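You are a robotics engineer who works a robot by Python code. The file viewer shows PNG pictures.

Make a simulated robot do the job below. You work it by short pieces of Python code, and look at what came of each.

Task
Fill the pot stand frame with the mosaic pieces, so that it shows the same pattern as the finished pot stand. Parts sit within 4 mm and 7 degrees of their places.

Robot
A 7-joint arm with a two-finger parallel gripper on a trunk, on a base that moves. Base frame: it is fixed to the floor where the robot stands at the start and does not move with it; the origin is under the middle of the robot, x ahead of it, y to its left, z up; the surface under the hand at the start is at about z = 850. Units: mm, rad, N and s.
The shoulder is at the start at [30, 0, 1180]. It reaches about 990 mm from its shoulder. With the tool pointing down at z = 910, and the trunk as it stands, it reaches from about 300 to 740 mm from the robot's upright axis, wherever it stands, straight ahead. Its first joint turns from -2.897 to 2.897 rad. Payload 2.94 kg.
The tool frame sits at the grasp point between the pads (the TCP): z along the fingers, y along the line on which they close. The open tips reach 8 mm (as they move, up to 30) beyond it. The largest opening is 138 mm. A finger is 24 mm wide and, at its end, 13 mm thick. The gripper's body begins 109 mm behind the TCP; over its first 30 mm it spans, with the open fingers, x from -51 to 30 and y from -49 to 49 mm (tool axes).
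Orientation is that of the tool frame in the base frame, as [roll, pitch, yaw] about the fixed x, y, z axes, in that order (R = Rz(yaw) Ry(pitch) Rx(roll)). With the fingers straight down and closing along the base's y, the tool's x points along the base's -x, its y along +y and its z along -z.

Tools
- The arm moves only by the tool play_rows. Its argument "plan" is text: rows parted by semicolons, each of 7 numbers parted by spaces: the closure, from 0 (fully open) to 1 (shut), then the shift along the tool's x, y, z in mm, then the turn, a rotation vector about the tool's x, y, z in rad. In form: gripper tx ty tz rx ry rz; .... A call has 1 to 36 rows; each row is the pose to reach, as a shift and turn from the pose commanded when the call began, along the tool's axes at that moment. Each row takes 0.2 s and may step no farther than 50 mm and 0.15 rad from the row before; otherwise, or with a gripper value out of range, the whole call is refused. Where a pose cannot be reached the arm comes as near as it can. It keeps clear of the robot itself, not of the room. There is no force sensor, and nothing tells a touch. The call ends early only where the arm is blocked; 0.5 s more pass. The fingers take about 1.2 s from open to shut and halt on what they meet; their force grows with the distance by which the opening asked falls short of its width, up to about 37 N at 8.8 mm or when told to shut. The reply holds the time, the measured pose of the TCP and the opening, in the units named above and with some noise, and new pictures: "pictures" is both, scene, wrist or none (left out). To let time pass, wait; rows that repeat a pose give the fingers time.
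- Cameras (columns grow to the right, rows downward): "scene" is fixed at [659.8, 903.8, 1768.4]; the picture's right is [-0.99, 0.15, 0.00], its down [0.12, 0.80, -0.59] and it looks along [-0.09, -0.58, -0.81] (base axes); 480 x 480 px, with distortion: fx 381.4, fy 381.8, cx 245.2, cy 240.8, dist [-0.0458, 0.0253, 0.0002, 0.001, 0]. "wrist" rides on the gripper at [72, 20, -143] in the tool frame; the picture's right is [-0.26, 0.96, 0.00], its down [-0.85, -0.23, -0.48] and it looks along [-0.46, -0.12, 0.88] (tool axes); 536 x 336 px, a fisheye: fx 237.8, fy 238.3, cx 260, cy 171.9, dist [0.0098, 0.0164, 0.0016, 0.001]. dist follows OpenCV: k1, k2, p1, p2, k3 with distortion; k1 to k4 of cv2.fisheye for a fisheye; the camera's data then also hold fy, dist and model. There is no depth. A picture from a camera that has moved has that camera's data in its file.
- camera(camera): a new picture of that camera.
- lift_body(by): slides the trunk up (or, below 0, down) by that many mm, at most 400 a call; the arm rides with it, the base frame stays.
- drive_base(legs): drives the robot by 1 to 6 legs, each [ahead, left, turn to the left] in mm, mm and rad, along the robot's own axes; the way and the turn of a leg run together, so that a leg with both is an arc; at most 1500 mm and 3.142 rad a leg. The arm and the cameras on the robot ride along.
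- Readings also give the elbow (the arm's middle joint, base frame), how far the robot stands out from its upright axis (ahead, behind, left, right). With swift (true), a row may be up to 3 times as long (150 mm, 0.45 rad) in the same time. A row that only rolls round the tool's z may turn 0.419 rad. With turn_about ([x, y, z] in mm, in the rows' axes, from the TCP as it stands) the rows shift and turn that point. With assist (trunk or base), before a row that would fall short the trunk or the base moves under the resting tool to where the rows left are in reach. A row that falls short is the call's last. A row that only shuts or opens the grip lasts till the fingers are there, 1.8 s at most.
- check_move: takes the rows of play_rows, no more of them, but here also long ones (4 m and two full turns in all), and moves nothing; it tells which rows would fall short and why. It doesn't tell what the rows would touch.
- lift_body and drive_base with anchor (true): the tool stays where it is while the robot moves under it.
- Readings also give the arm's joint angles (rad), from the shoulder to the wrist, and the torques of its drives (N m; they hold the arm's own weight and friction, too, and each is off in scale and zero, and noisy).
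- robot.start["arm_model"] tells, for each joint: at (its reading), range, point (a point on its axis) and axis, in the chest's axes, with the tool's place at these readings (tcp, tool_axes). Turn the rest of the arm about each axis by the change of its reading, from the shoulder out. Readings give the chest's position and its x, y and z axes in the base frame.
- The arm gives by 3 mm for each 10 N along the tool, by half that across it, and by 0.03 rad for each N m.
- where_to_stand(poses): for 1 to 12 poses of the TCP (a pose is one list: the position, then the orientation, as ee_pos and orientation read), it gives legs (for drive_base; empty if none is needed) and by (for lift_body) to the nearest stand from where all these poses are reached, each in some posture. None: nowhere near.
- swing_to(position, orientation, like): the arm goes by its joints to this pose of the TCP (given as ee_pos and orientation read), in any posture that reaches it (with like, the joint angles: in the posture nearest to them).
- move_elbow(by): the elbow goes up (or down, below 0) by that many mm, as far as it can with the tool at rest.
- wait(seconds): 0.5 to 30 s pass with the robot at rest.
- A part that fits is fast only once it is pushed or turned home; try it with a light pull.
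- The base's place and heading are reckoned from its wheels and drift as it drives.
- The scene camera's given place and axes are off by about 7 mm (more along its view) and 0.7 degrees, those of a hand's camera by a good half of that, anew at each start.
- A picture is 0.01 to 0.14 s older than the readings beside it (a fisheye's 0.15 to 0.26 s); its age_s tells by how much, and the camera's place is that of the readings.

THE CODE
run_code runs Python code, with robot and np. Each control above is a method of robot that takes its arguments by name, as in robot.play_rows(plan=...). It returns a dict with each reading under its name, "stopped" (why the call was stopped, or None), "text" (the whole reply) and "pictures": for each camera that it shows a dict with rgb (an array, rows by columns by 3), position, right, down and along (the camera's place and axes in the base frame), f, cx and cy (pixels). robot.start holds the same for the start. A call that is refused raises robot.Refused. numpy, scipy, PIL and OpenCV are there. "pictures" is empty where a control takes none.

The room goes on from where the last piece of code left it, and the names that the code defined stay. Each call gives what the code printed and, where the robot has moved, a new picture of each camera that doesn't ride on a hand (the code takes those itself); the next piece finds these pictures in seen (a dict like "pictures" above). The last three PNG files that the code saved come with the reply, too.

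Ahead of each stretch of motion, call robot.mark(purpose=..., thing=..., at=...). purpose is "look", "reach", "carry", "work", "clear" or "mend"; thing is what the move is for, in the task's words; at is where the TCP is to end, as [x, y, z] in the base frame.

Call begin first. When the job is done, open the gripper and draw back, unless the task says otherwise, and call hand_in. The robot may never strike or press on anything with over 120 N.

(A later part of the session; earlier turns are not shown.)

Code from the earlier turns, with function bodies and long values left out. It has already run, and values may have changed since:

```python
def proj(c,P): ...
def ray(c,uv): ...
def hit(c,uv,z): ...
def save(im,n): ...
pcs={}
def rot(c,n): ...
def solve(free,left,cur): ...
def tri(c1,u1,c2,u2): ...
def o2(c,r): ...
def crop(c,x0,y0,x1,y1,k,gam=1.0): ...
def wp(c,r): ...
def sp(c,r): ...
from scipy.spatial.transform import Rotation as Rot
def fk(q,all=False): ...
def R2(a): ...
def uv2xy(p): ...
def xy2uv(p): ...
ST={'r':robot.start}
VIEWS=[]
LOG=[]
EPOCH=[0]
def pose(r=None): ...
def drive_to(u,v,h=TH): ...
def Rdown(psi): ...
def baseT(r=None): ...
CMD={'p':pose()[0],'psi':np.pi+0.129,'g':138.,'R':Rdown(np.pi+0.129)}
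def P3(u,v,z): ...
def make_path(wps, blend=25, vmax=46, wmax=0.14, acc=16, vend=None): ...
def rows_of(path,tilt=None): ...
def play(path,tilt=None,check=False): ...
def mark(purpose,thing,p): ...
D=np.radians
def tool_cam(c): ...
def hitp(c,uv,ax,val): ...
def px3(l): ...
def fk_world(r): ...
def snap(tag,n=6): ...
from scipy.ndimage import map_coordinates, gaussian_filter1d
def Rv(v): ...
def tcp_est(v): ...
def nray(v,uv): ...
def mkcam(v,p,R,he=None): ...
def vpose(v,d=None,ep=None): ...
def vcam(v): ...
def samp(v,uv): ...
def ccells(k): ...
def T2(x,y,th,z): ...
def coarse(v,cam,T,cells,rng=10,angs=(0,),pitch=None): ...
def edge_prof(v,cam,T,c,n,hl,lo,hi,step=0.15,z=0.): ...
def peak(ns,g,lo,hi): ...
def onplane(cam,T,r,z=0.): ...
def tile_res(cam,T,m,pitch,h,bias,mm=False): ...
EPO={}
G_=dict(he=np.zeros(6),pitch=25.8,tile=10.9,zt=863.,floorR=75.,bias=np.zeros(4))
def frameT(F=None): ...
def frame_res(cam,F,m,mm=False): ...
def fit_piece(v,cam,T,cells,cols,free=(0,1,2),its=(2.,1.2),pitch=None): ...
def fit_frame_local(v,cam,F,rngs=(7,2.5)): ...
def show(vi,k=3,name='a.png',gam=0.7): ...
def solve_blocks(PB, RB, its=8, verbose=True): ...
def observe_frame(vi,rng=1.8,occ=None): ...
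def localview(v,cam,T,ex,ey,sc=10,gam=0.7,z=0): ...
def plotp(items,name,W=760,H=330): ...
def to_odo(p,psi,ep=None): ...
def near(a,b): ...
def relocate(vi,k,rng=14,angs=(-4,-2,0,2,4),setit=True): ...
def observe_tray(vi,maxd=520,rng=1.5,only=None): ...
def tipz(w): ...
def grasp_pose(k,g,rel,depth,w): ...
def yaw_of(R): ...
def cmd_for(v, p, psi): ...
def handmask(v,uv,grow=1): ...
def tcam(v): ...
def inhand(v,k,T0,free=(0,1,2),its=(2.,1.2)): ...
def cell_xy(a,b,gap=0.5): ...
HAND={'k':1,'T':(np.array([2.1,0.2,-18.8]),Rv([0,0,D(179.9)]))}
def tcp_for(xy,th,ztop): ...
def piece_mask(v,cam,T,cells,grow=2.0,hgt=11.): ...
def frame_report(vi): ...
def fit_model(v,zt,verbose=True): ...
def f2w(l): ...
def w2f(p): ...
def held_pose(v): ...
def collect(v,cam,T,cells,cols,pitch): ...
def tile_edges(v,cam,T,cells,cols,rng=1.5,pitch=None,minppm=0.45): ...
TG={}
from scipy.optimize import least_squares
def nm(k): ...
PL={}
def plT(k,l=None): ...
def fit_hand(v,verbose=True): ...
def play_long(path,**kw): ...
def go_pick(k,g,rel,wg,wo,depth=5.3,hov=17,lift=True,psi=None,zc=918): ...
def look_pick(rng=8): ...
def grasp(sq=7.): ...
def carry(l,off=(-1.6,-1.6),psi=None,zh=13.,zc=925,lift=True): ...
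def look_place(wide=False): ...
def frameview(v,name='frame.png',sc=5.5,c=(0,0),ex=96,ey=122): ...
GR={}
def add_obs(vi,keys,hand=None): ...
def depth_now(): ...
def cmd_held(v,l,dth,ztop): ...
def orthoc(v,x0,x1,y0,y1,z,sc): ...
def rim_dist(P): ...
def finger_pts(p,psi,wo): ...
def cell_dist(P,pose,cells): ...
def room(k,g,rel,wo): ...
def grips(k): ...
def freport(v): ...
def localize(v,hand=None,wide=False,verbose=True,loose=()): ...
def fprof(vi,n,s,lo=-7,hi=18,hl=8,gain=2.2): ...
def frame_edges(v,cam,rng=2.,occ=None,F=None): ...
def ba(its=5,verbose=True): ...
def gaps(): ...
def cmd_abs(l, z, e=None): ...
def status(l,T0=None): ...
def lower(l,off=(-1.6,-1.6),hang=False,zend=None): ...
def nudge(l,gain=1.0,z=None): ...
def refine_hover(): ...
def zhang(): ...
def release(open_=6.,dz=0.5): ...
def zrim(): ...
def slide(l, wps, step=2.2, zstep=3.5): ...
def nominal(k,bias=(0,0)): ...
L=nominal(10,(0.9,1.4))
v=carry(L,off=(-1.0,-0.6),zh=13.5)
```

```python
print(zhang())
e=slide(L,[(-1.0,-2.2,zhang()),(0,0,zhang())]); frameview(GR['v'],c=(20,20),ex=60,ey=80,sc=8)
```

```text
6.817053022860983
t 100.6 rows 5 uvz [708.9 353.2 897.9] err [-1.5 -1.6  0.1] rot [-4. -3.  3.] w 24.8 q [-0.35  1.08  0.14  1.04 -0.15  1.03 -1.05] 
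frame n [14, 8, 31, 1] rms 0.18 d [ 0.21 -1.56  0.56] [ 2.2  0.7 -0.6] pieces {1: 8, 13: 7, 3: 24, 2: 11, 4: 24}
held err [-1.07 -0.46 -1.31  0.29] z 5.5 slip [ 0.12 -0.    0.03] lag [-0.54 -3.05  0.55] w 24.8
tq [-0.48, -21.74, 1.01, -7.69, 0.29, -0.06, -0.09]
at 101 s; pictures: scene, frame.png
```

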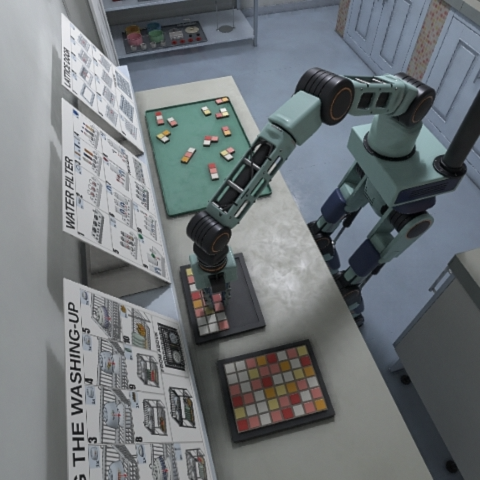

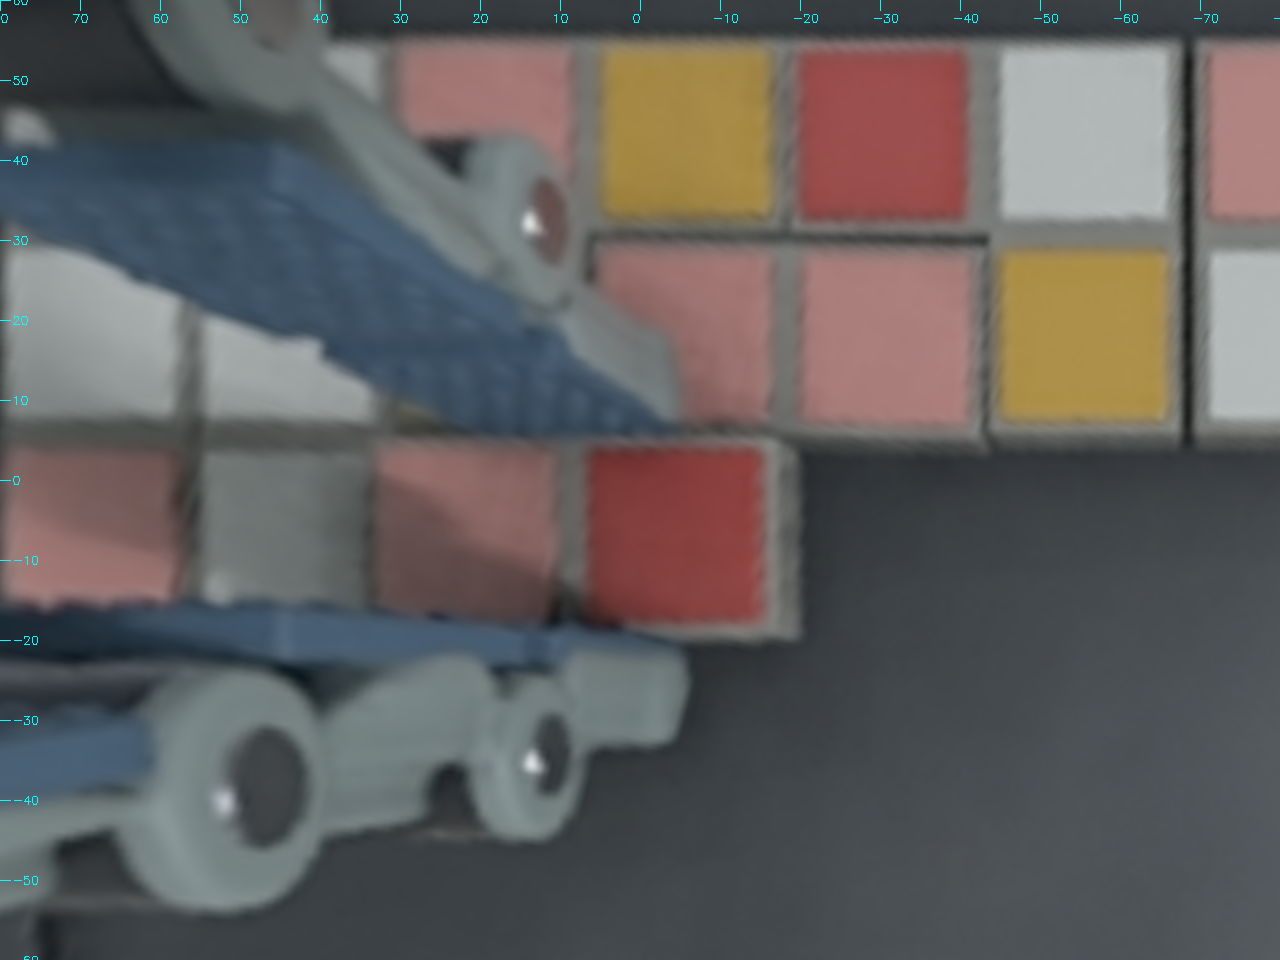

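```python
def zcmd(mode):
    # commanded height of the hand
    t=tipz(HAND['w'])+2.6+0.8+0.6
    floor=G_['zf']-HAND['T'][0][2]+0.4+0.6
    return {'hang':G_['zf']+t,'rim':max(G_['F'][3]+t,floor),'floor':floor}[mode]
def slide(l,wps,step=2.2,zstep=3.5):
    # wps: (da, db, mode or height above the finished top) against the target l
    v=GR['v']; l=np.array(l,float); g=CMD['g']; rows=[]; last=CMD['p']
    for da,db,z in wps:
        p,ps=cmd_held(v,l[:2]+[da,db],l[2],G_['zf']+5); p[2]=zcmd(z) if isinstance(z,str) else G_['zf']-HAND['T'][0][2]+z+0.6; d=p-last
        n=max(1,int(np.ceil(max(np.linalg.norm(d[:2])/step,abs(d[2])/zstep))))
        for i in range(n):
            f=(i+1)/n; rows.append(np.r_[last+d*[min(1,2*f),min(1,2*f),f] if abs(d[2])>3 else last+d*f,ps,g])
        last=p
    GR['z']=last[2]-0.6+HAND['T'][0][2]; mark('carry',nm(HAND['k']),last); play(rows); e=status(l); print('tq',ST['r']['joint torques']); return e
def nudge(l,gain=1.0,dz=0.):
    v=GR['v']; l=np.array(l,float); p,ps=cmd_held(v,l[:2],l[2],GR['z']); d=(p-CMD['p'])*gain; d[2]=dz; GR['z']+=dz
    if abs(ps-CMD['psi'])<0.007: ps=CMD['psi']
    print('nudge',d.round(2),'%.2f'%np.degrees(ps-CMD['psi'])); mark('carry',nm(HAND['k']),CMD['p']+d)
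    play([np.r_[CMD['p']+d,ps,CMD['g']]]*2); e=status(l); print('tq',ST['r']['joint torques']); return e
print(zcmd('hang'),CMD['p'])
e=nudge(L,0.3,zcmd('hang')-CMD['p'][2]); gaps()
```

```text
899.9869043776546 [658.22973595 444.33134291 897.79779236]
nudge [0.31 0.17 2.19] 0.00
t 101.4 rows 2 uvz [709.2 352.5 899.5] err [-1.4 -2.4 -0.5] rot [-4. -1.  3.] w 24.8 q [-0.35  1.07  0.14  1.04 -0.15  1.04 -1.05] 
frame n [15, 8, 31, 1] rms 0.17 d [-0.28 -0.8  -0.56] [ 1.4  0.3 -0.9] pieces {1: 7, 13: 7, 3: 24, 2: 12, 4: 24}
held err [-0.86  0.47 -2.78  0.29] z 6.2 slip [ 0.01 -0.   -0.04] lag [-0.7  -2.25 -0.89] w 24.8
tq [-1.09, -22.99, 1.22, -7.91, 0.34, 0.02, -0.09]
gaps {(1, 'left'): [0.6, 0.5, 0.5], (1, 'far'): [0.5], (6, 1, 'b'): [0.2, 0.2, 0.1], (6, 'far'): [0.7], (13, 'far'): [0.2, 0.3], (13, 6, 'b'): [0.4, 0.4], (3, 2, 'b'): [-0.1], (3, 'far'): [0.7, 0.5], (3, 13, 'b'): [0.1], (2, 13, 'a'): [1.2], (2, 13, 'b'): [0.6], (2, 3, 'a'): [1.4], (4, 3, 'b'): [1.7, 1.6], (4, 'far'): [0.7, 0.7], (4, 'right'): [2.4]}
bias {1: [0.6, 0.5, 0.1], 6: [0.3, 1.1, 0.2], 13: [0.7, 1.5, 0.4], 3: [0.4, 2.3, -0.3], 2: [0.0, 1.5, -1.1], 4: [0.3, 1.3, -0.1]}
at 101 s; pictures: scene
```

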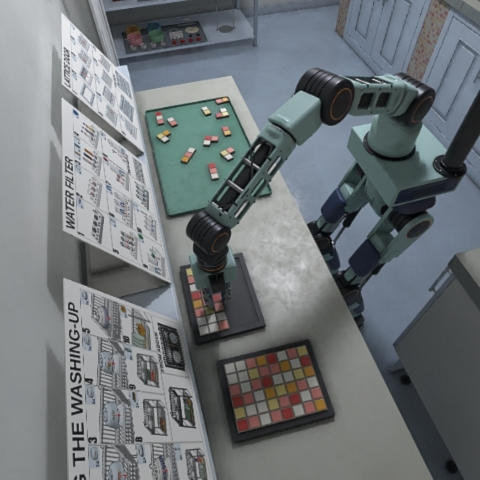

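```python
v=release(open_=12,dz=0.3)
```

```text
t 102.2 rows 2 uvz [711.3 354.4 900. ] err [ 0.5 -0.3 -0.3] rot [-4. -1.  3.] w 36.8 q [-0.35  1.07  0.14  1.04 -0.15  1.04 -1.05] 
frame n [15, 7, 31, 1] rms 0.13 d [-0.58  0.04  0.07] [ 1.   0.4 -0.1] pieces {1: 14, 6: 11, 13: 8, 3: 24, 2: 13, 4: 24, 10: 16}
  p10 moved [-0.34 -0.59] 0.18 deg n 16 rms 0.15
placed 10 [12.3  26.48] vs held [-0.34 -0.59] 0.18 deg n 16 rms 0.15
  height by size -0.0 +- 0.8
gaps {(1, 'left'): [0.6, 0.6, 0.5], (1, 'far'): [0.5], (6, 1, 'b'): [0.2, 0.2, 0.1], (6, 'far'): [0.8], (13, 'far'): [0.2, 0.3], (13, 6, 'b'): [0.3, 0.3], (3, 2, 'b'): [-0.0], (3, 'far'): [0.7, 0.6], (3, 13, 'b'): [0.1], (2, 13, 'a'): [1.2], (2, 13, 'b'): [0.6], (2, 3, 'a'): [1.3], (4, 3, 'b'): [1.7, 1.6], (4, 'far'): [0.7, 0.7], (4, 'right'): [2.5], (10, 13, 'a'): [1.8], (10, 6, 'b'): [0.4], (10, 2, 'a'): [1.3]}
bias {1: [0.5, 0.5, 0.1], 6: [0.3, 1.1, 0.2], 13: [0.7, 1.6, 0.3], 3: [0.3, 2.3, -0.3], 2: [0.1, 1.6, -1.2], 4: [0.3, 1.4, -0.1], 10: [-0.3, 1.3, 0.5]}
at 102 s; pictures: scene, frame.png
```

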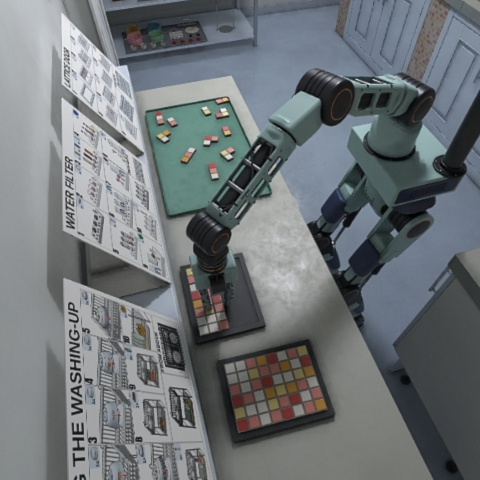

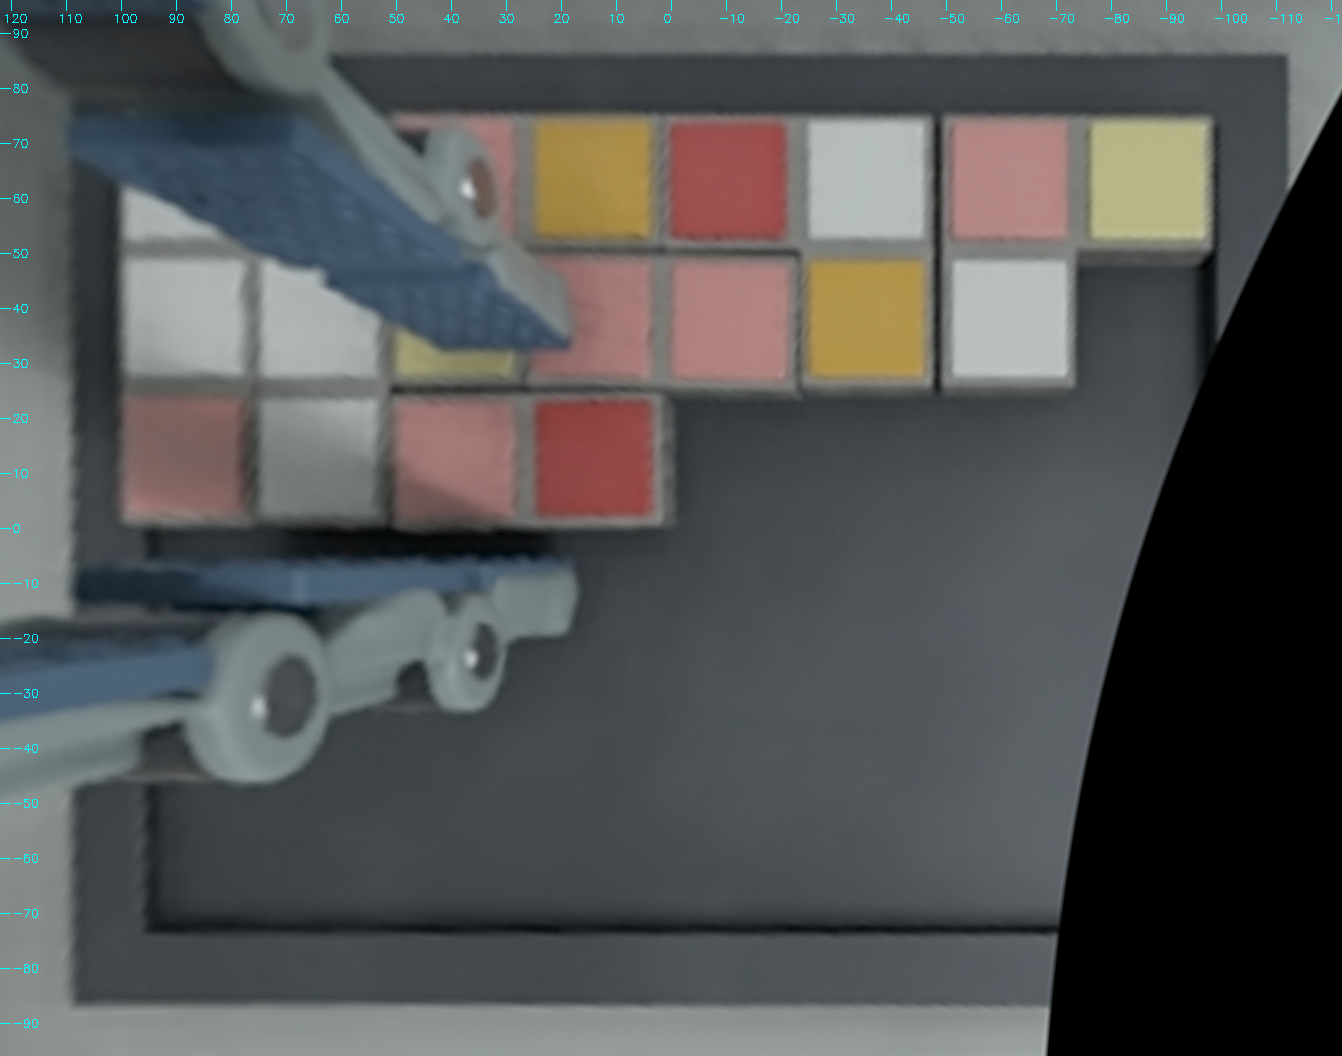

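```python
for vi_,pts in((1,[(100,470),(400,312),(800,180),(1100,116),(1400,94)]),(0,[(200,580),(500,402),(900,220),(1400,84)])):
    v=VIEWS[vi_]; cam=vcam(v); P0=xy2uv(hit(cam,px3(pts),854.6)[:,:2]); out=[]
    for u0,v0 in P0:
        us=np.arange(355,405,.5); L_=np.array([[np.r_[uv2xy([u,v0+s]),854.6] for s in(-6,0,6)] for u in us]); pr=samp(v,proj(cam,L_)).mean(1); f=pr[:,0]-pr[:,2]
        out.append((round(v0),float(us[np.gradient(gaussian_filter1d(f,3)).argmax()])))
    print(out)
print(xy2uv(pcs[15]['pose'][:2]),xy2uv(pcs[12]['pose'][:2]),xy2uv(pcs[16]['pose'][:2]),room(15,(0,0),-np.pi/2,57))
```

```text
[(-248, 378.0), (107, 382.0), (353, 385.0), (524, 386.5), (754, 390.0)]
[(-338, 376.5), (10, 378.5), (264, 381.0), (622, 384.5)]
[ 683.24504202 -440.69708479] [ 727.56601016 -364.73218718] [ 725.15923339 -478.75459431] rim 48.1 other 8.5(16) self 3.6
at 102 s; pictures: none, as the robot has not moved
```

```python
def drive_hand(u,v):
    # drive sideways; the commanded hand pose rides along
    x0,y0,a0=ST['r']['robot x, y, heading']; e0=EPO[EPOCH[0]].copy(); r=drive_to(u,v,a0); x1,y1,a1=r['robot x, y, heading']
    CMD['p']=np.r_[R2(a1-a0)@(CMD['p'][:2]-[x0,y0])+[x1,y1],CMD['p'][2]]; CMD['psi']+=a1-a0; CMD['R']=Rv([0,0,a1-a0])@CMD['R']; EPO[EPOCH[0]]=e0
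    print('after drive: err',(pose()[0]-CMD['p']).round(1),r['trunk travel left (down, up)'],r['chest position'])
    if r['stopped']: print(r['text']); raise RuntimeError('stopped')
    return r
k=15; GR.update(k=k,g=np.zeros(2),rel=-np.pi/2,wg=49.6,wo=57,depth=3.8)
p,ps=grasp_pose(k,(0,0),-np.pi/2,3.8,49.6); x0,y0,a0=ST['r']['robot x, y, heading']; shift=uv2xy([86,-28])-[x0,y0]
q=np.r_[p[:2]-shift,932.]; q[:2]+=uv2xy([-6,5])
path=make_path([(np.r_[CMD['p'][:2],932.],CMD['psi'],CMD['g']),(q,ps,57)],blend=16)
print(play(path,check=True)); mark('reach',nm(k),p); play(path)
r=drive_hand(86,-28)
v=snap('arr15',8); vi=len(VIEWS)-1
def fix_epoch(vi,ks,rng=9):
    v=VIEWS[vi]; cam=vcam(v); A=[];B=[]
    for k in ks:
        T=T2(*pcs[k]['pose'],G_['zt']); b=coarse(v,cam,T,ccells(k),rng=rng,angs=D([-1.5,0,1.5])); f=fit_piece(v,cam,(b[1],b[2]),ccells(k),pcs[k]['col'])
        if f and f['n']>=10 and f['rms']<0.45: A.append(f['T'][0][:2]); B.append(pcs[k]['pose'][:2]); print(k,(f['T'][0][:2]-pcs[k]['pose'][:2]).round(1),f['n'])
    d=np.median(np.array(B)-A,0); EPO[v['ep']][:2]+=d; print('epoch',EPO[v['ep']])
fix_epoch(vi,(15,12,16,17,9,14,11)); refine_hover(); print(EPO)
f=relocate(vi,15,8); save(crop(v,0,0,536,336,3,0.8),'a.png')
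```

```text
every row is in reach
t 106.4 rows 18 uvz [ 676.2 -318.1  930.9] err [-1.3 -0.4 -1.1] rot [3. 1. 2.] w 57.3 q [ 0.59  1.22 -0.14  0.66  0.14  1.28 -0.9 ] 
base uv [ 85.6 -28.2] 0.127 None
after drive: err [-0.2 -1.7 -0.6] [-400.0, 53.0] [89.8, -18.9, 1180.8]
15 [-0.7 -1.7] 16
9 [-0.1 -1.9] 21
epoch [0.40161513 1.80088871 0.        ]
hover lag [-0.27 -1.01 -0.16] zt 867.72 zf 872.12 [9, 15, 16]
{0: array([ 2.29608941,  0.69137051, -0.00141377]), 1: array([0., 0., 0.]), 2: array([-0.27377378,  1.56009132,  0.00111812])}
piece 15 score 69 n 16 rms 0.17 shift [-0.1 -0.   0.2]
at 108 s; pictures: scene, a.png
```

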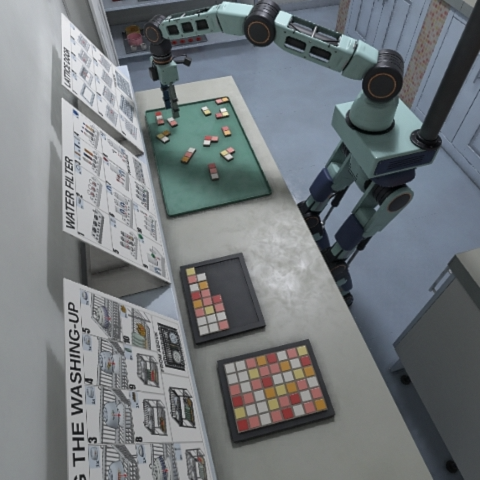

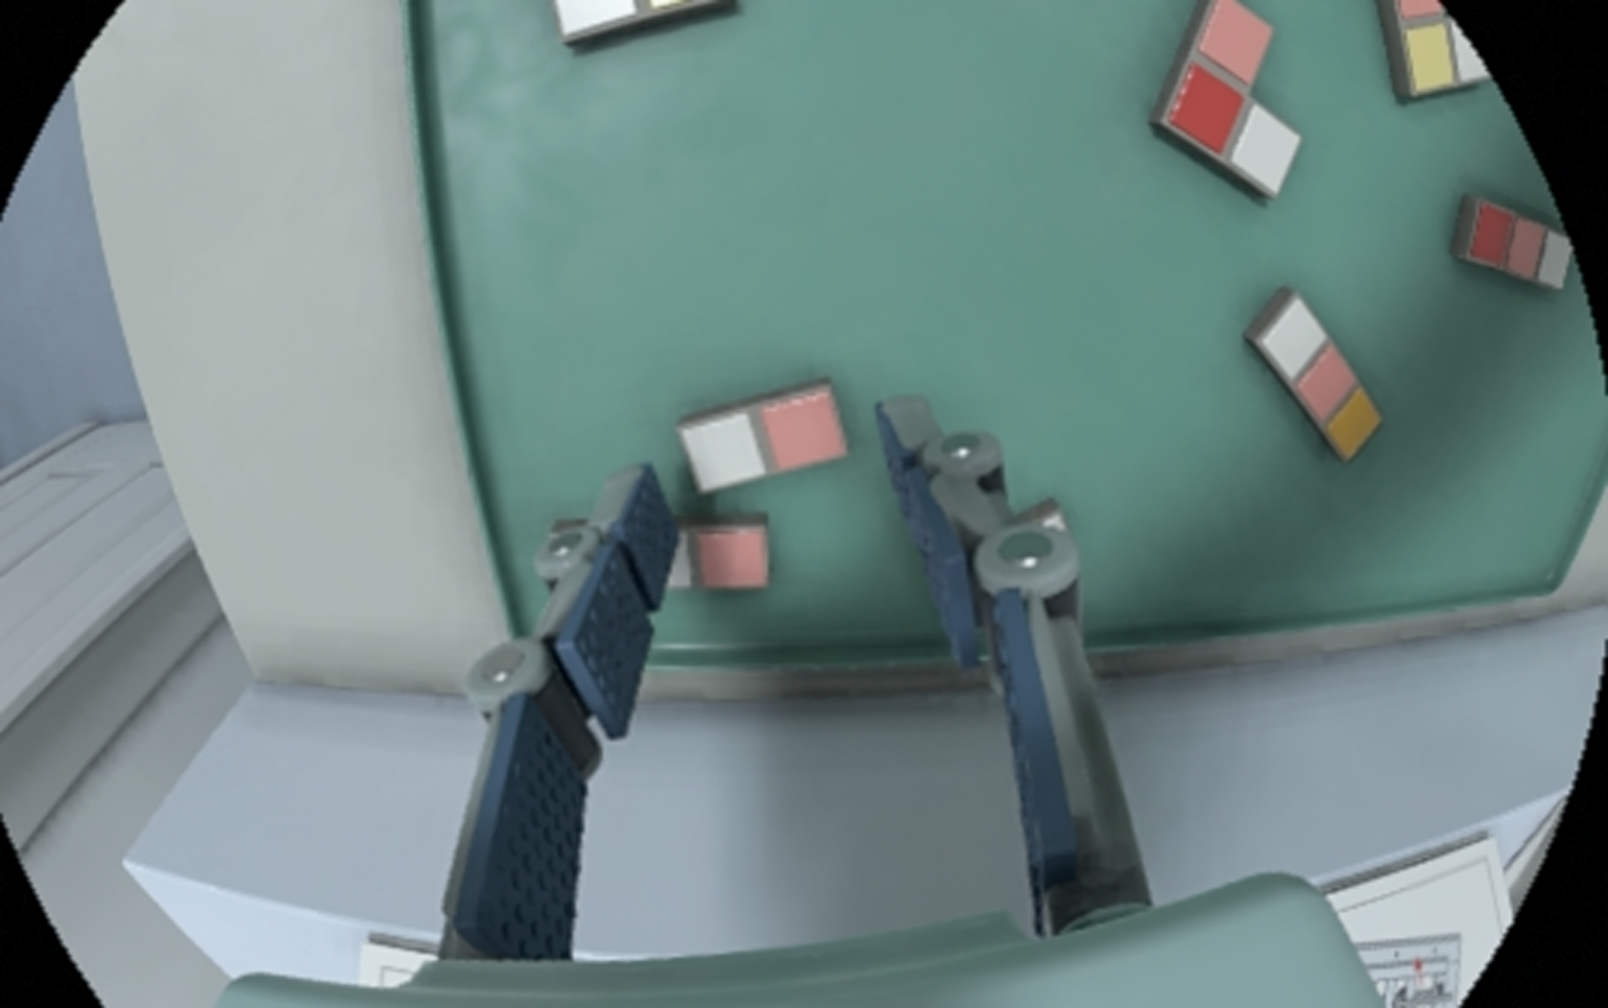

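```python
p,ps=grasp_pose(15,(0,0),-np.pi/2,3.8,49.6); pc,psc=to_odo(p+[0,0,14],ps); mark('reach',nm(15),pc-[0,0,14])
path=make_path([(pc,psc,57)],acc=10,vend=7); print(play(path,check=True)); play(path); f=look_pick(); refine_hover()
assert f['n']>=12 and np.linalg.norm(grasp_pose(15,(0,0),-np.pi/2,3.8,49.6)[0]-p)<3
grasp(); print(ST['r']['trunk travel left (down, up)'],ST['r']['chest position'])
```

```text
every row is in reach
t 110.2 rows 4 uvz [ 683.5 -442.4  900.8] err [ 1.  -0.  -0.7] rot [5. 1. 2.] w 57.3 q [ 0.59  1.31 -0.13  0.55  0.14  1.29 -0.9 ] 
piece 15 score 64 n 16 rms 0.20 shift [ 0.8  1.  -0.2]
hover lag [ 0.15 -0.12 -0.86] zt 867.80 zf 872.14 [9, 15, 16]
corr [  0.1   0.6 -13.1] -0.4 deg
t 111.8 rows 5 uvz [ 680.6 -441.6  888.4] err [-2.2 -0.2 -0. ] rot [6. 1. 3.] w 49.6 q [ 0.59  1.33 -0.13  0.55  0.14  1.27 -0.9 ] 
in hand [  0.26   0.11 -20.93] dy -0.09 dz 0.15 dyaw 0.05 n 12 rms 0.15
depth 2.6 w 49.6
[-400.0, 53.0] [89.8, -19.1, 1180.8]
at 112 s; pictures: scene, pick.png, grip.png
```

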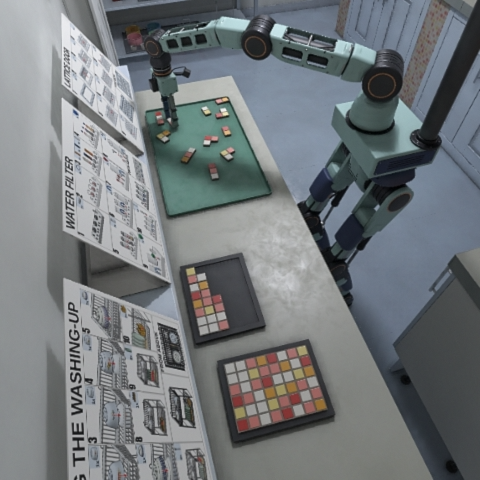

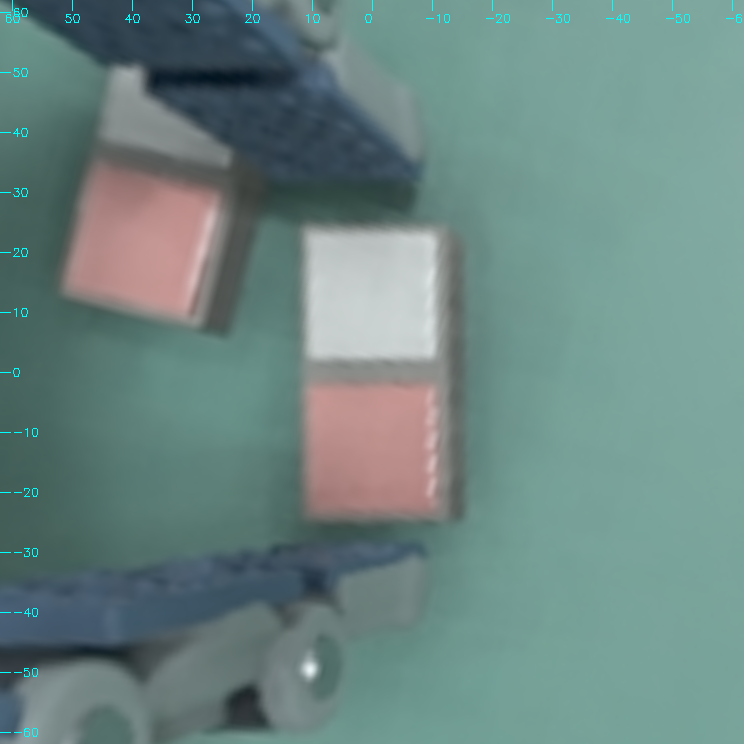

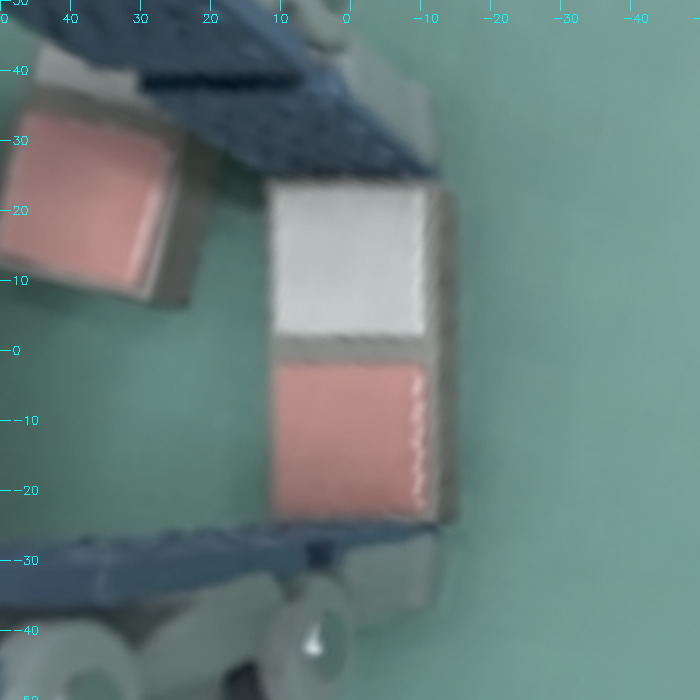

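```python
L=nominal(15,(1.0,-1.2)); print(L)
def carry(l,off=(-1.6,-1.6),psi=None,zh=13.,zc=925,lift=True,wide=False):
    k=HAND['k']; p,ps=tcp_for(f2w(np.array(l[:2])+off),G_['F'][2]+l[2],G_['zf']+zh)
    if psi is not None: ps=near(ps,psi)
    pc,psc=to_odo(p,ps); dv=pc[:2]-CMD['p'][:2]; dv=dv/np.linalg.norm(dv); g=CMD['g']
    wps=([(np.r_[CMD['p'][:2],zc],CMD['psi'],g)] if lift else [])+[(np.r_[pc[:2]-dv*20,zc],psc,g),(pc,psc,g)]
    path=make_path(wps,blend=[20,25][-len(wps)+1:],vend=10)
    t=play(path[:36],check=True)
    if 'every row' not in t: print(t); raise RuntimeError('reach')
    mark('carry',nm(k),pc-[0,0,zh]); play_long(path)
    return look_place(wide)
v=carry(L,off=(-1.5,0.5),zh=13.5,wide=True); frameview(v); gaps()
```

```text
[-11.6         49.2         -1.57079633]
t 116.9 rows 23 uvz [685.  373.7 908.8] err [-0.7 -1.6  2.2] rot [6. 2. 8.] w 49.6 q [-0.67  1.27 -0.16  0.62  0.17  1.26  0.59] 
in hand [  0.36   0.34 -20.78] dy 0.14 dz 0.29 dyaw 0.01 n 12 rms 0.09
frame n [0, 8, 38, 24] rms 0.21 d [-0.95 -2.76 -2.02] [ 1.8 -0.   0.8] pieces {}
held at [-15.64  46.09] z 12.7 yaw 0.46 w 49.6
gaps {(1, 'left'): [0.6, 0.6, 0.5], (1, 'far'): [0.5], (6, 1, 'b'): [0.2, 0.2, 0.1], (6, 'far'): [0.8], (13, 'far'): [0.2, 0.3], (13, 6, 'b'): [0.3, 0.3], (3, 2, 'b'): [-0.0], (3, 'far'): [0.7, 0.6], (3, 13, 'b'): [0.1], (2, 13, 'a'): [1.2], (2, 13, 'b'): [0.6], (2, 3, 'a'): [1.3], (4, 3, 'b'): [1.7, 1.6], (4, 'far'): [0.7, 0.7], (4, 'right'): [2.4], (10, 13, 'a'): [1.8], (10, 6, 'b'): [0.4], (10, 2, 'a'): [1.3]}
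bias {1: [0.5, 0.5, 0.1], 6: [0.3, 1.1, 0.2], 13: [0.7, 1.6, 0.3], 3: [0.3, 2.3, -0.3], 2: [0.1, 1.6, -1.2], 4: [0.3, 1.4, -0.1], 10: [-0.3, 1.3, 0.5]}
at 117 s; pictures: scene, frame.png
```

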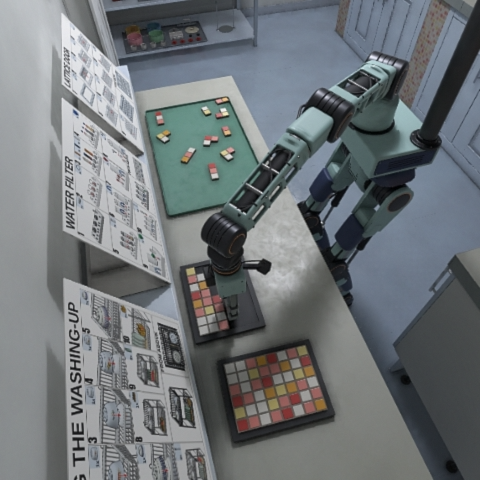

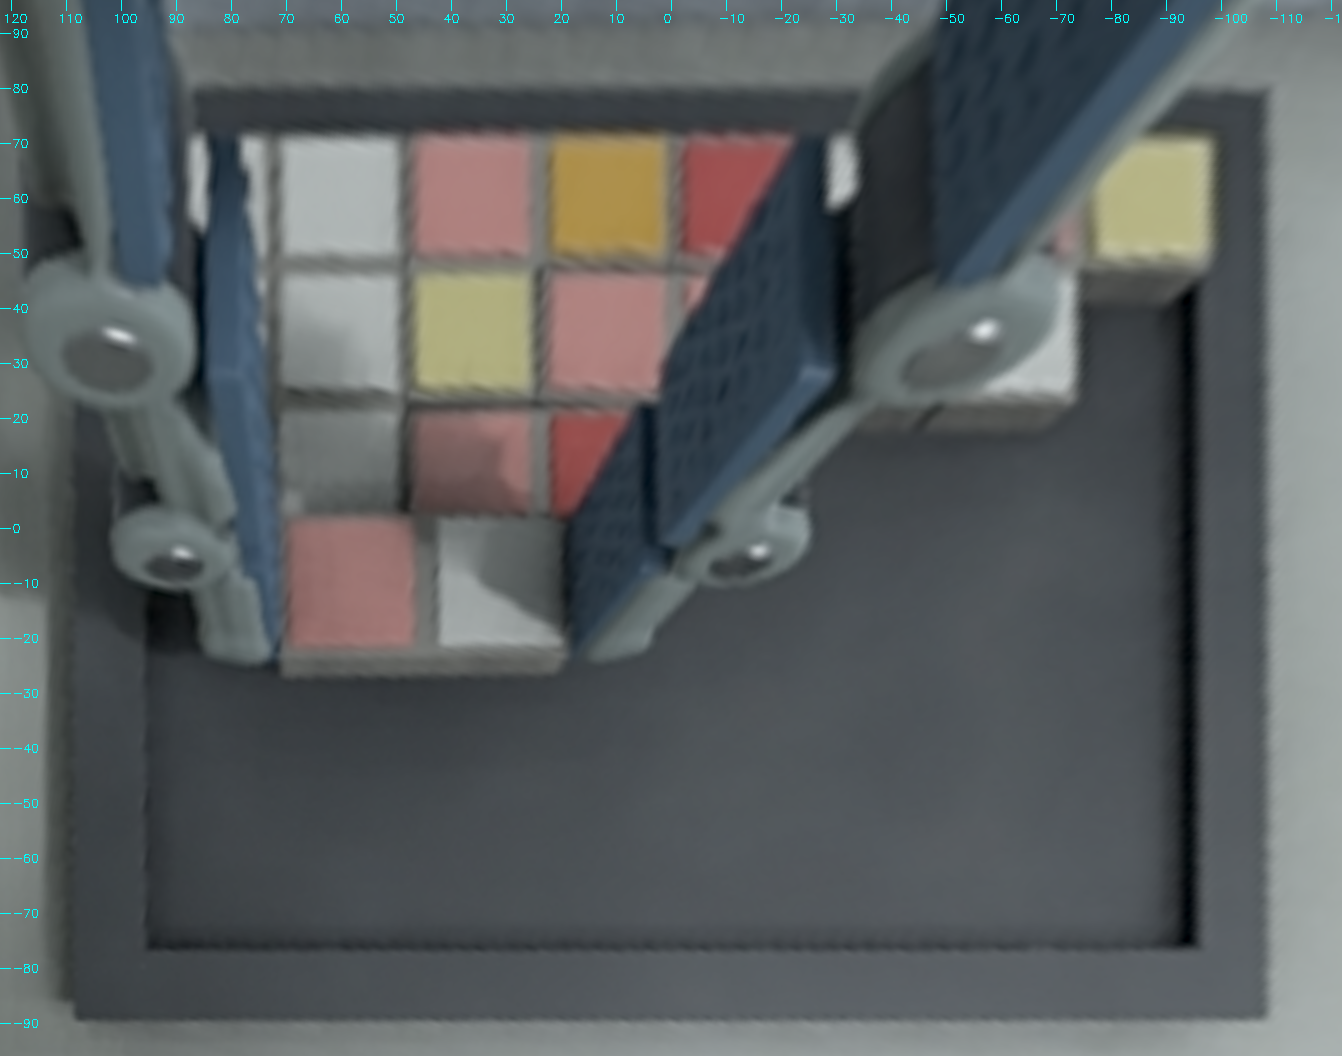

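```python
def all_cells(): return np.vstack([PL[k][:2]+ccells(k)*G_['pitch']@R2(PL[k][2]).T for k in PL])/G_['pitch']
def pre_align(v,rng=7):
    vpose(v); v['d']=np.zeros(6); cam=vcam(v); T=T2(*G_['F'][:3],G_['zf'])
    b=coarse(v,cam,T,all_cells(),rng=rng,angs=(0,)); v['d'][:2]-=(b[1]-T[0])[:2]; return b[0]
_loc=localize
def localize(v,hand=None,wide=False,verbose=True,loose=()):
    if 'pre' not in v: v['pre']=pre_align(v)
    return _loc(v,hand,False,verbose,loose)
v=GR['v']; localize(v,HAND); print(v['pre']); freport(v); o,Rp=held_pose(v); print(w2f(o),o[2]-G_['zf']); frameview(v); print(ST['r']['text'])
```

```text
frame n [9, 5, 38, 24] rms 0.11 d [-1.4   1.51  1.46] [-1.3 -0.4  0.5] pieces {6: 15, 13: 24, 2: 5}
22.191002
   0 [1. 0.] 9 [ 0.2  0.1  0.1  0.1 -0.2  0.   0.1 -0.1 -0. ]
   0 [-1.  0.] 20 [-0.1 -0.  -0.1  0.1  0.  -0.1 -0.  -0.  -0.  -0.   0.1  0.  -0.  -0.   0.  -0.  -0.  -0.  -0.  -0.1]
   0 [ 0. -1.] 14 [-0.1 -0.1 -0.1 -0.1 -0.1 -0.1 -0.1 -0.1 -0.2 -0.1 -0.1 -0.2 -0.2 -0.1]
   2 [0. 1.] 5 [-0.3 -0.1 -0.2 -0.1 -0.2]
   3 [ 0. -1.] 10 [0.  0.1 0.  0.1 0.1 0.  0.  0.1 0.1 0. ]
   4 [-1.  0.] 18 [-0.1  0.1  0.  -0.   0.1  0.1  0.1  0.   0.1  0.1  0.1  0.1  0.   0.1  0.1 -0.   0.1 -0.1]
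[-15.6714143   50.31425646] 16.17662414660515
t: 116.9
ee_pos: [630.4, 459.9, 908.8]
orientation: [3.135, -0.001, -3.035]
gripper_width: 49.6
joint angles: [-0.667, 1.267, -0.161, 0.621, 0.168, 1.258, 0.588]
joint torques: [0.78, -25.27, -0.96, -7.53, 0.28, 0.19, -0.15]
elbow: [369.8, 233.9, 1253.8]
joints allow a turn about the tool's z of: [2.443, -3.84]
trunk travel left (down, up): [-400.0, 53.0]
robot x, y, heading: [88.6, -17.2, 0.127]
stands out: [649.0, 283.0, 453.0, 283.0]
chest position: [89.8, -19.1, 1180.4]
chest axes: [[0.9918, 0.1276, -0.0001], [-0.1276, 0.9918, 0.0], [0.0001, 0.0, 1.0]]
at 117 s; pictures: frame.png
```

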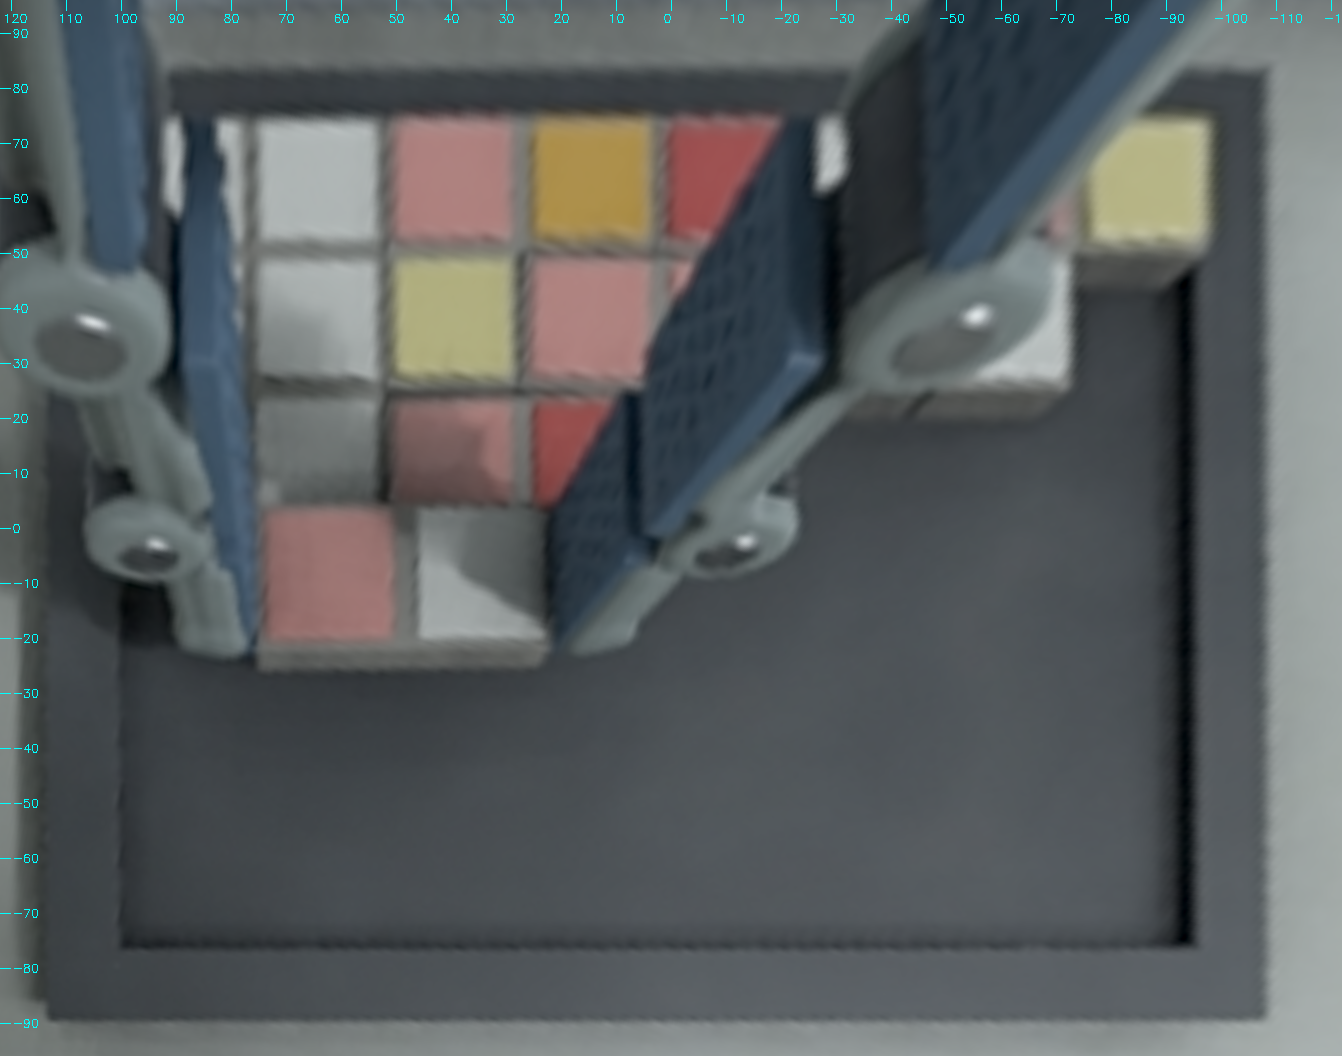

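```python
print(fk_world(ST['r'])[0]-CMD['p'],vpose(v)[0]-CMD['p'])
ZL=[1.2]
def zcmd(mode):
    t=tipz(HAND['w'])+2.6+0.8; floor=G_['zf']-HAND['T'][0][2]+0.4
    return {'hang':G_['zf']+t,'rim':max(G_['F'][3]+t,floor),'floor':floor}[mode]-ZL[0]
def slide(l,wps,step=2.2,zstep=3.5):
    v=GR['v']; l=np.array(l,float); g=CMD['g']; rows=[]; last=CMD['p']
    for da,db,z in wps:
        p,ps=cmd_held(v,l[:2]+[da,db],l[2],G_['zf']+5); p[2]=zcmd(z) if isinstance(z,str) else G_['zf']-HAND['T'][0][2]+z-ZL[0]; d=p-last
        n=max(1,int(np.ceil(max(np.linalg.norm(d[:2])/step,abs(d[2])/zstep))))
        for i in range(n):
            f=(i+1)/n; rows.append(np.r_[last+d*[min(1,2*f),min(1,2*f),f] if abs(d[2])>3 else last+d*f,ps,g])
        last=p
    GR['z']=last[2]+ZL[0]+HAND['T'][0][2]; mark('carry',nm(HAND['k']),last); play(rows); e=status(l); print('tq',ST['r']['joint torques']); return e
e=slide(L,[(-3.0,0,'floor'),(0,0,'floor')]); gaps(); frameview(GR['v'],c=(10,40),ex=70,ey=80,sc=8)
```

```text
[-0.47343684 -1.55171705  2.6727116 ] [-3.20606865  1.55247938  2.53647778]
t 118.5 rows 7 uvz [687.7 373.5 896.7] err [-2.2 -0.7  4.6] rot [4. 3. 6.] w 49.6 q [-0.66  1.3  -0.16  0.59  0.17  1.25  0.59] 
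frame n [8, 4, 38, 24] rms 0.07 d [-1.64  0.62  1.05] [ 0.3 -1.3  0.7] pieces {6: 16, 13: 24, 2: 5, 10: 8}
held err [-0.64 -0.68  2.64 -0.05] z 3.0 slip [-0.12  0.   -0.09] lag [-3.2  -0.29  3.93] w 49.6
tq [0.9, -24.45, -1.04, -8.28, 0.02, 0.2, -0.03]
gaps {(1, 'left'): [0.6, 0.6, 0.5], (1, 'far'): [0.5], (6, 1, 'b'): [0.1, 0.2, 0.2], (6, 'far'): [0.7], (13, 'far'): [0.3, 0.4], (13, 6, 'b'): [0.2, 0.3], (3, 2, 'b'): [-0.2], (3, 'far'): [0.7, 0.6], (3, 13, 'b'): [0.2], (2, 13, 'a'): [1.0], (2, 13, 'b'): [0.8], (2, 3, 'a'): [1.3], (4, 3, 'b'): [1.7, 1.6], (4, 'far'): [0.7, 0.7], (4, 'right'): [2.4], (10, 13, 'a'): [1.5], (10, 6, 'b'): [0.4], (10, 2, 'a'): [1.1]}
bias {1: [0.5, 0.5, 0.1], 6: [0.3, 1.1, 0.0], 13: [0.6, 1.6, 0.2], 3: [0.3, 2.3, -0.3], 2: [0.1, 1.5, -1.2], 4: [0.3, 1.4, -0.1], 10: [-0.1, 1.4, 0.4]}
at 118 s; pictures: scene, frame.png
```

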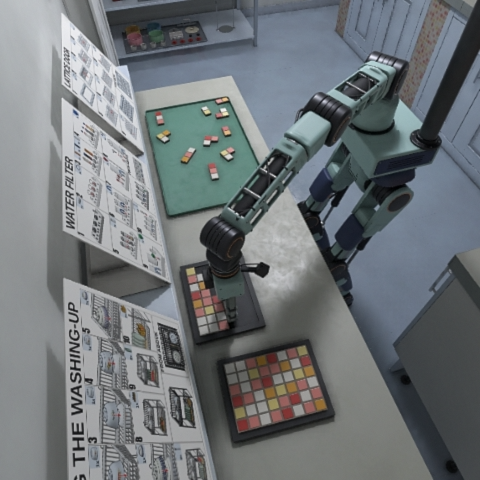

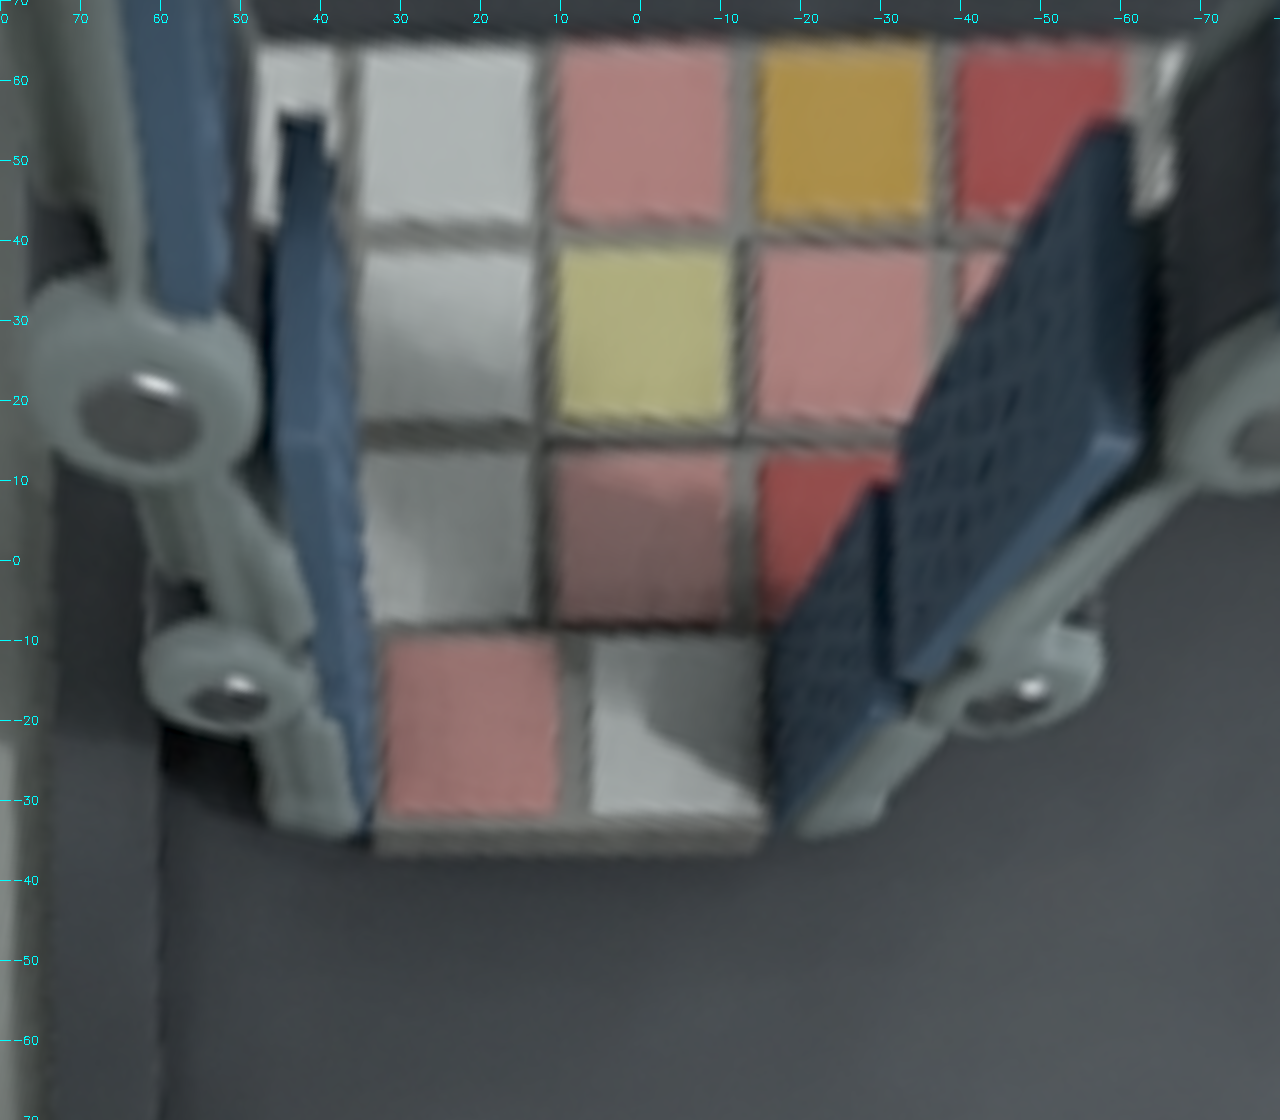

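```python
def resync(i0,p0):
    E=LOG[i0:]
    def res(x):
        r=[x[:3]/1.5,x[3:]/0.005]
        for e in E:
            pt=p0+Rv(x[3:])@(e['cmd']['p']-p0)+x[:3]; Rt=Rv(x[3:])@e['cmd']['R']; pm,Rm=pose(e['r']); pf,Rf=fk_world(e['r'])
            r+=[((pm+pf)/2-pt-[-0.5,-0.7,-0.5])/0.9,(Rot.from_matrix(Rf@Rt.T).as_rotvec()-[0.0015,-0.001,0])/0.003]
        return np.concatenate(r)
    s=least_squares(res,np.zeros(6),x_scale=[1,1,1,.003,.003,.003]); x=s.x; print('offset',x[:3].round(2),'mrad',(x[3:]*1000).round(1),'rms',s.fun.std().round(2))
    def conv(c):
        c['p']=p0+Rv(x[3:])@(c['p']-p0)+x[:3]; c['R']=Rv(x[3:])@c['R']; c['psi']=c['psi']+x[5]
    old=CMD['p'].copy(); conv(CMD); print('cmd shift',(CMD['p']-old).round(2))
    for e in E: conv(e['cmd'])
    for v in VIEWS:
        if v['ep']==EPOCH[0] and 'cmd' in v:
            conv(v['cmd'])
            if 'p0' in v: po=v['p0']; v['p0'],v['R0']=tcp_est(v); v['d'][:3]+=po-v['p0']
print([ (i,e['r']['t']) for i,e in enumerate(LOG)][-6:])
i0=[i for i,e in enumerate(LOG) if e['r']['t']>108][0]; P0=[v for v in VIEWS if v['tag']=='arr15'][0]['cmd']['p'].copy()
resync(i0,P0); ZL[0]=-0.4
v=GR['v']; localize(v,HAND); o,Rp=held_pose(v); print(w2f(o)-L[:2],o[2]-G_['zf'],zcmd('floor'),CMD['p'])
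```

```text
[(40, 102.2), (41, 106.4), (42, 110.2), (43, 111.8), (44, 116.9), (45, 118.5)]
offset [ 1.15 -0.17  0.41] mrad [4. 3. 3.] rms 0.75
cmd shift [-1.38 -0.3   3.88]
frame n [8, 4, 38, 24] rms 0.07 d [-1.18  0.75 -0.14] [ 0.6 -0.9  0.7] pieces {6: 16, 13: 24, 2: 5, 10: 8}
[-0.64016931 -0.63628182] 3.1497446974027525 893.8149918648382 [633.87778386 460.48881643 896.00492867]
at 118 s; pictures: none, as the robot has not moved
```

```python
GR['z']=G_['zf']+3.0
L=nominal(15,(1.0,-1.7))
e=nudge(L,1.0,-2.3)
assert abs(e[0])<1.0
v=release(open_=7,dz=0)
```

```text
nudge [ 0.62  0.2  -2.3 ] 0.00
t 119.0 rows 2 uvz [687.1 372.8 894.4] err [-1.9 -1.4  0.7] rot [-3. -0.  0.] w 49.6 q [-0.66  1.32 -0.16  0.57  0.17  1.27  0.61] 
frame n [8, 5, 38, 24] rms 0.09 d [-0.66  1.56  1.28] [ 0.9 -2.3 -0.9] pieces {6: 16, 13: 24, 2: 5, 10: 8}
held err [-0.3   0.74  1.24 -0.34] z 1.9 slip [-0.02  0.01 -0.05] lag [-2.26  0.93  1.29] w 49.6
tq [2.47, -24.02, -1.68, -8.61, -0.41, -0.52, 0.04]
t 119.8 rows 2 uvz [687.2 373.3 893. ] err [-1.9 -0.9 -0.7] rot [-2.  7.  2.] w 56.7 q [-0.66  1.32 -0.16  0.56  0.17  1.28  0.6 ] 
frame n [10, 2, 38, 24] rms 0.08 d [-0.44  0.74 -0.29] [ 0.7 -0.8  1.1] pieces {6: 22, 13: 24, 2: 6, 10: 11, 15: 16}
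placed 15 [-11.77  49.19] vs held [ 0.13 -0.24] 0.15 deg n 16 rms 0.13
  height by size -1.8 +- 0.6
gaps {(1, 'left'): [0.6, 0.6, 0.5], (1, 'far'): [0.5], (6, 1, 'b'): [-0.1, 0.0, 0.1], (6, 'far'): [0.4], (13, 'far'): [0.4, 0.4], (13, 6, 'b'): [0.2, 0.3], (3, 2, 'b'): [-0.1], (3, 'far'): [0.7, 0.6], (3, 13, 'b'): [0.2], (2, 13, 'a'): [1.0], (2, 13, 'b'): [0.8], (2, 3, 'a'): [1.3], (4, 3, 'b'): [1.7, 1.6], (4, 'far'): [0.7, 0.7], (4, 'right'): [2.4], (10, 13, 'a'): [1.0], (10, 6, 'b'): [0.4], (10, 2, 'a'): [0.7], (15, 6, 'a'): [0.5], (15, 10, 'a'): [0.2]}
bias {1: [0.5, 0.5, 0.1], 6: [0.6, 1.2, -0.2], 13: [0.6, 1.7, 0.1], 3: [0.3, 2.3, -0.3], 2: [0.1, 1.5, -1.2], 4: [0.3, 1.4, -0.1], 10: [0.3, 1.7, 0.1], 15: [0.8, -1.2, -0.2]}
at 120 s; pictures: scene, frame.png
```

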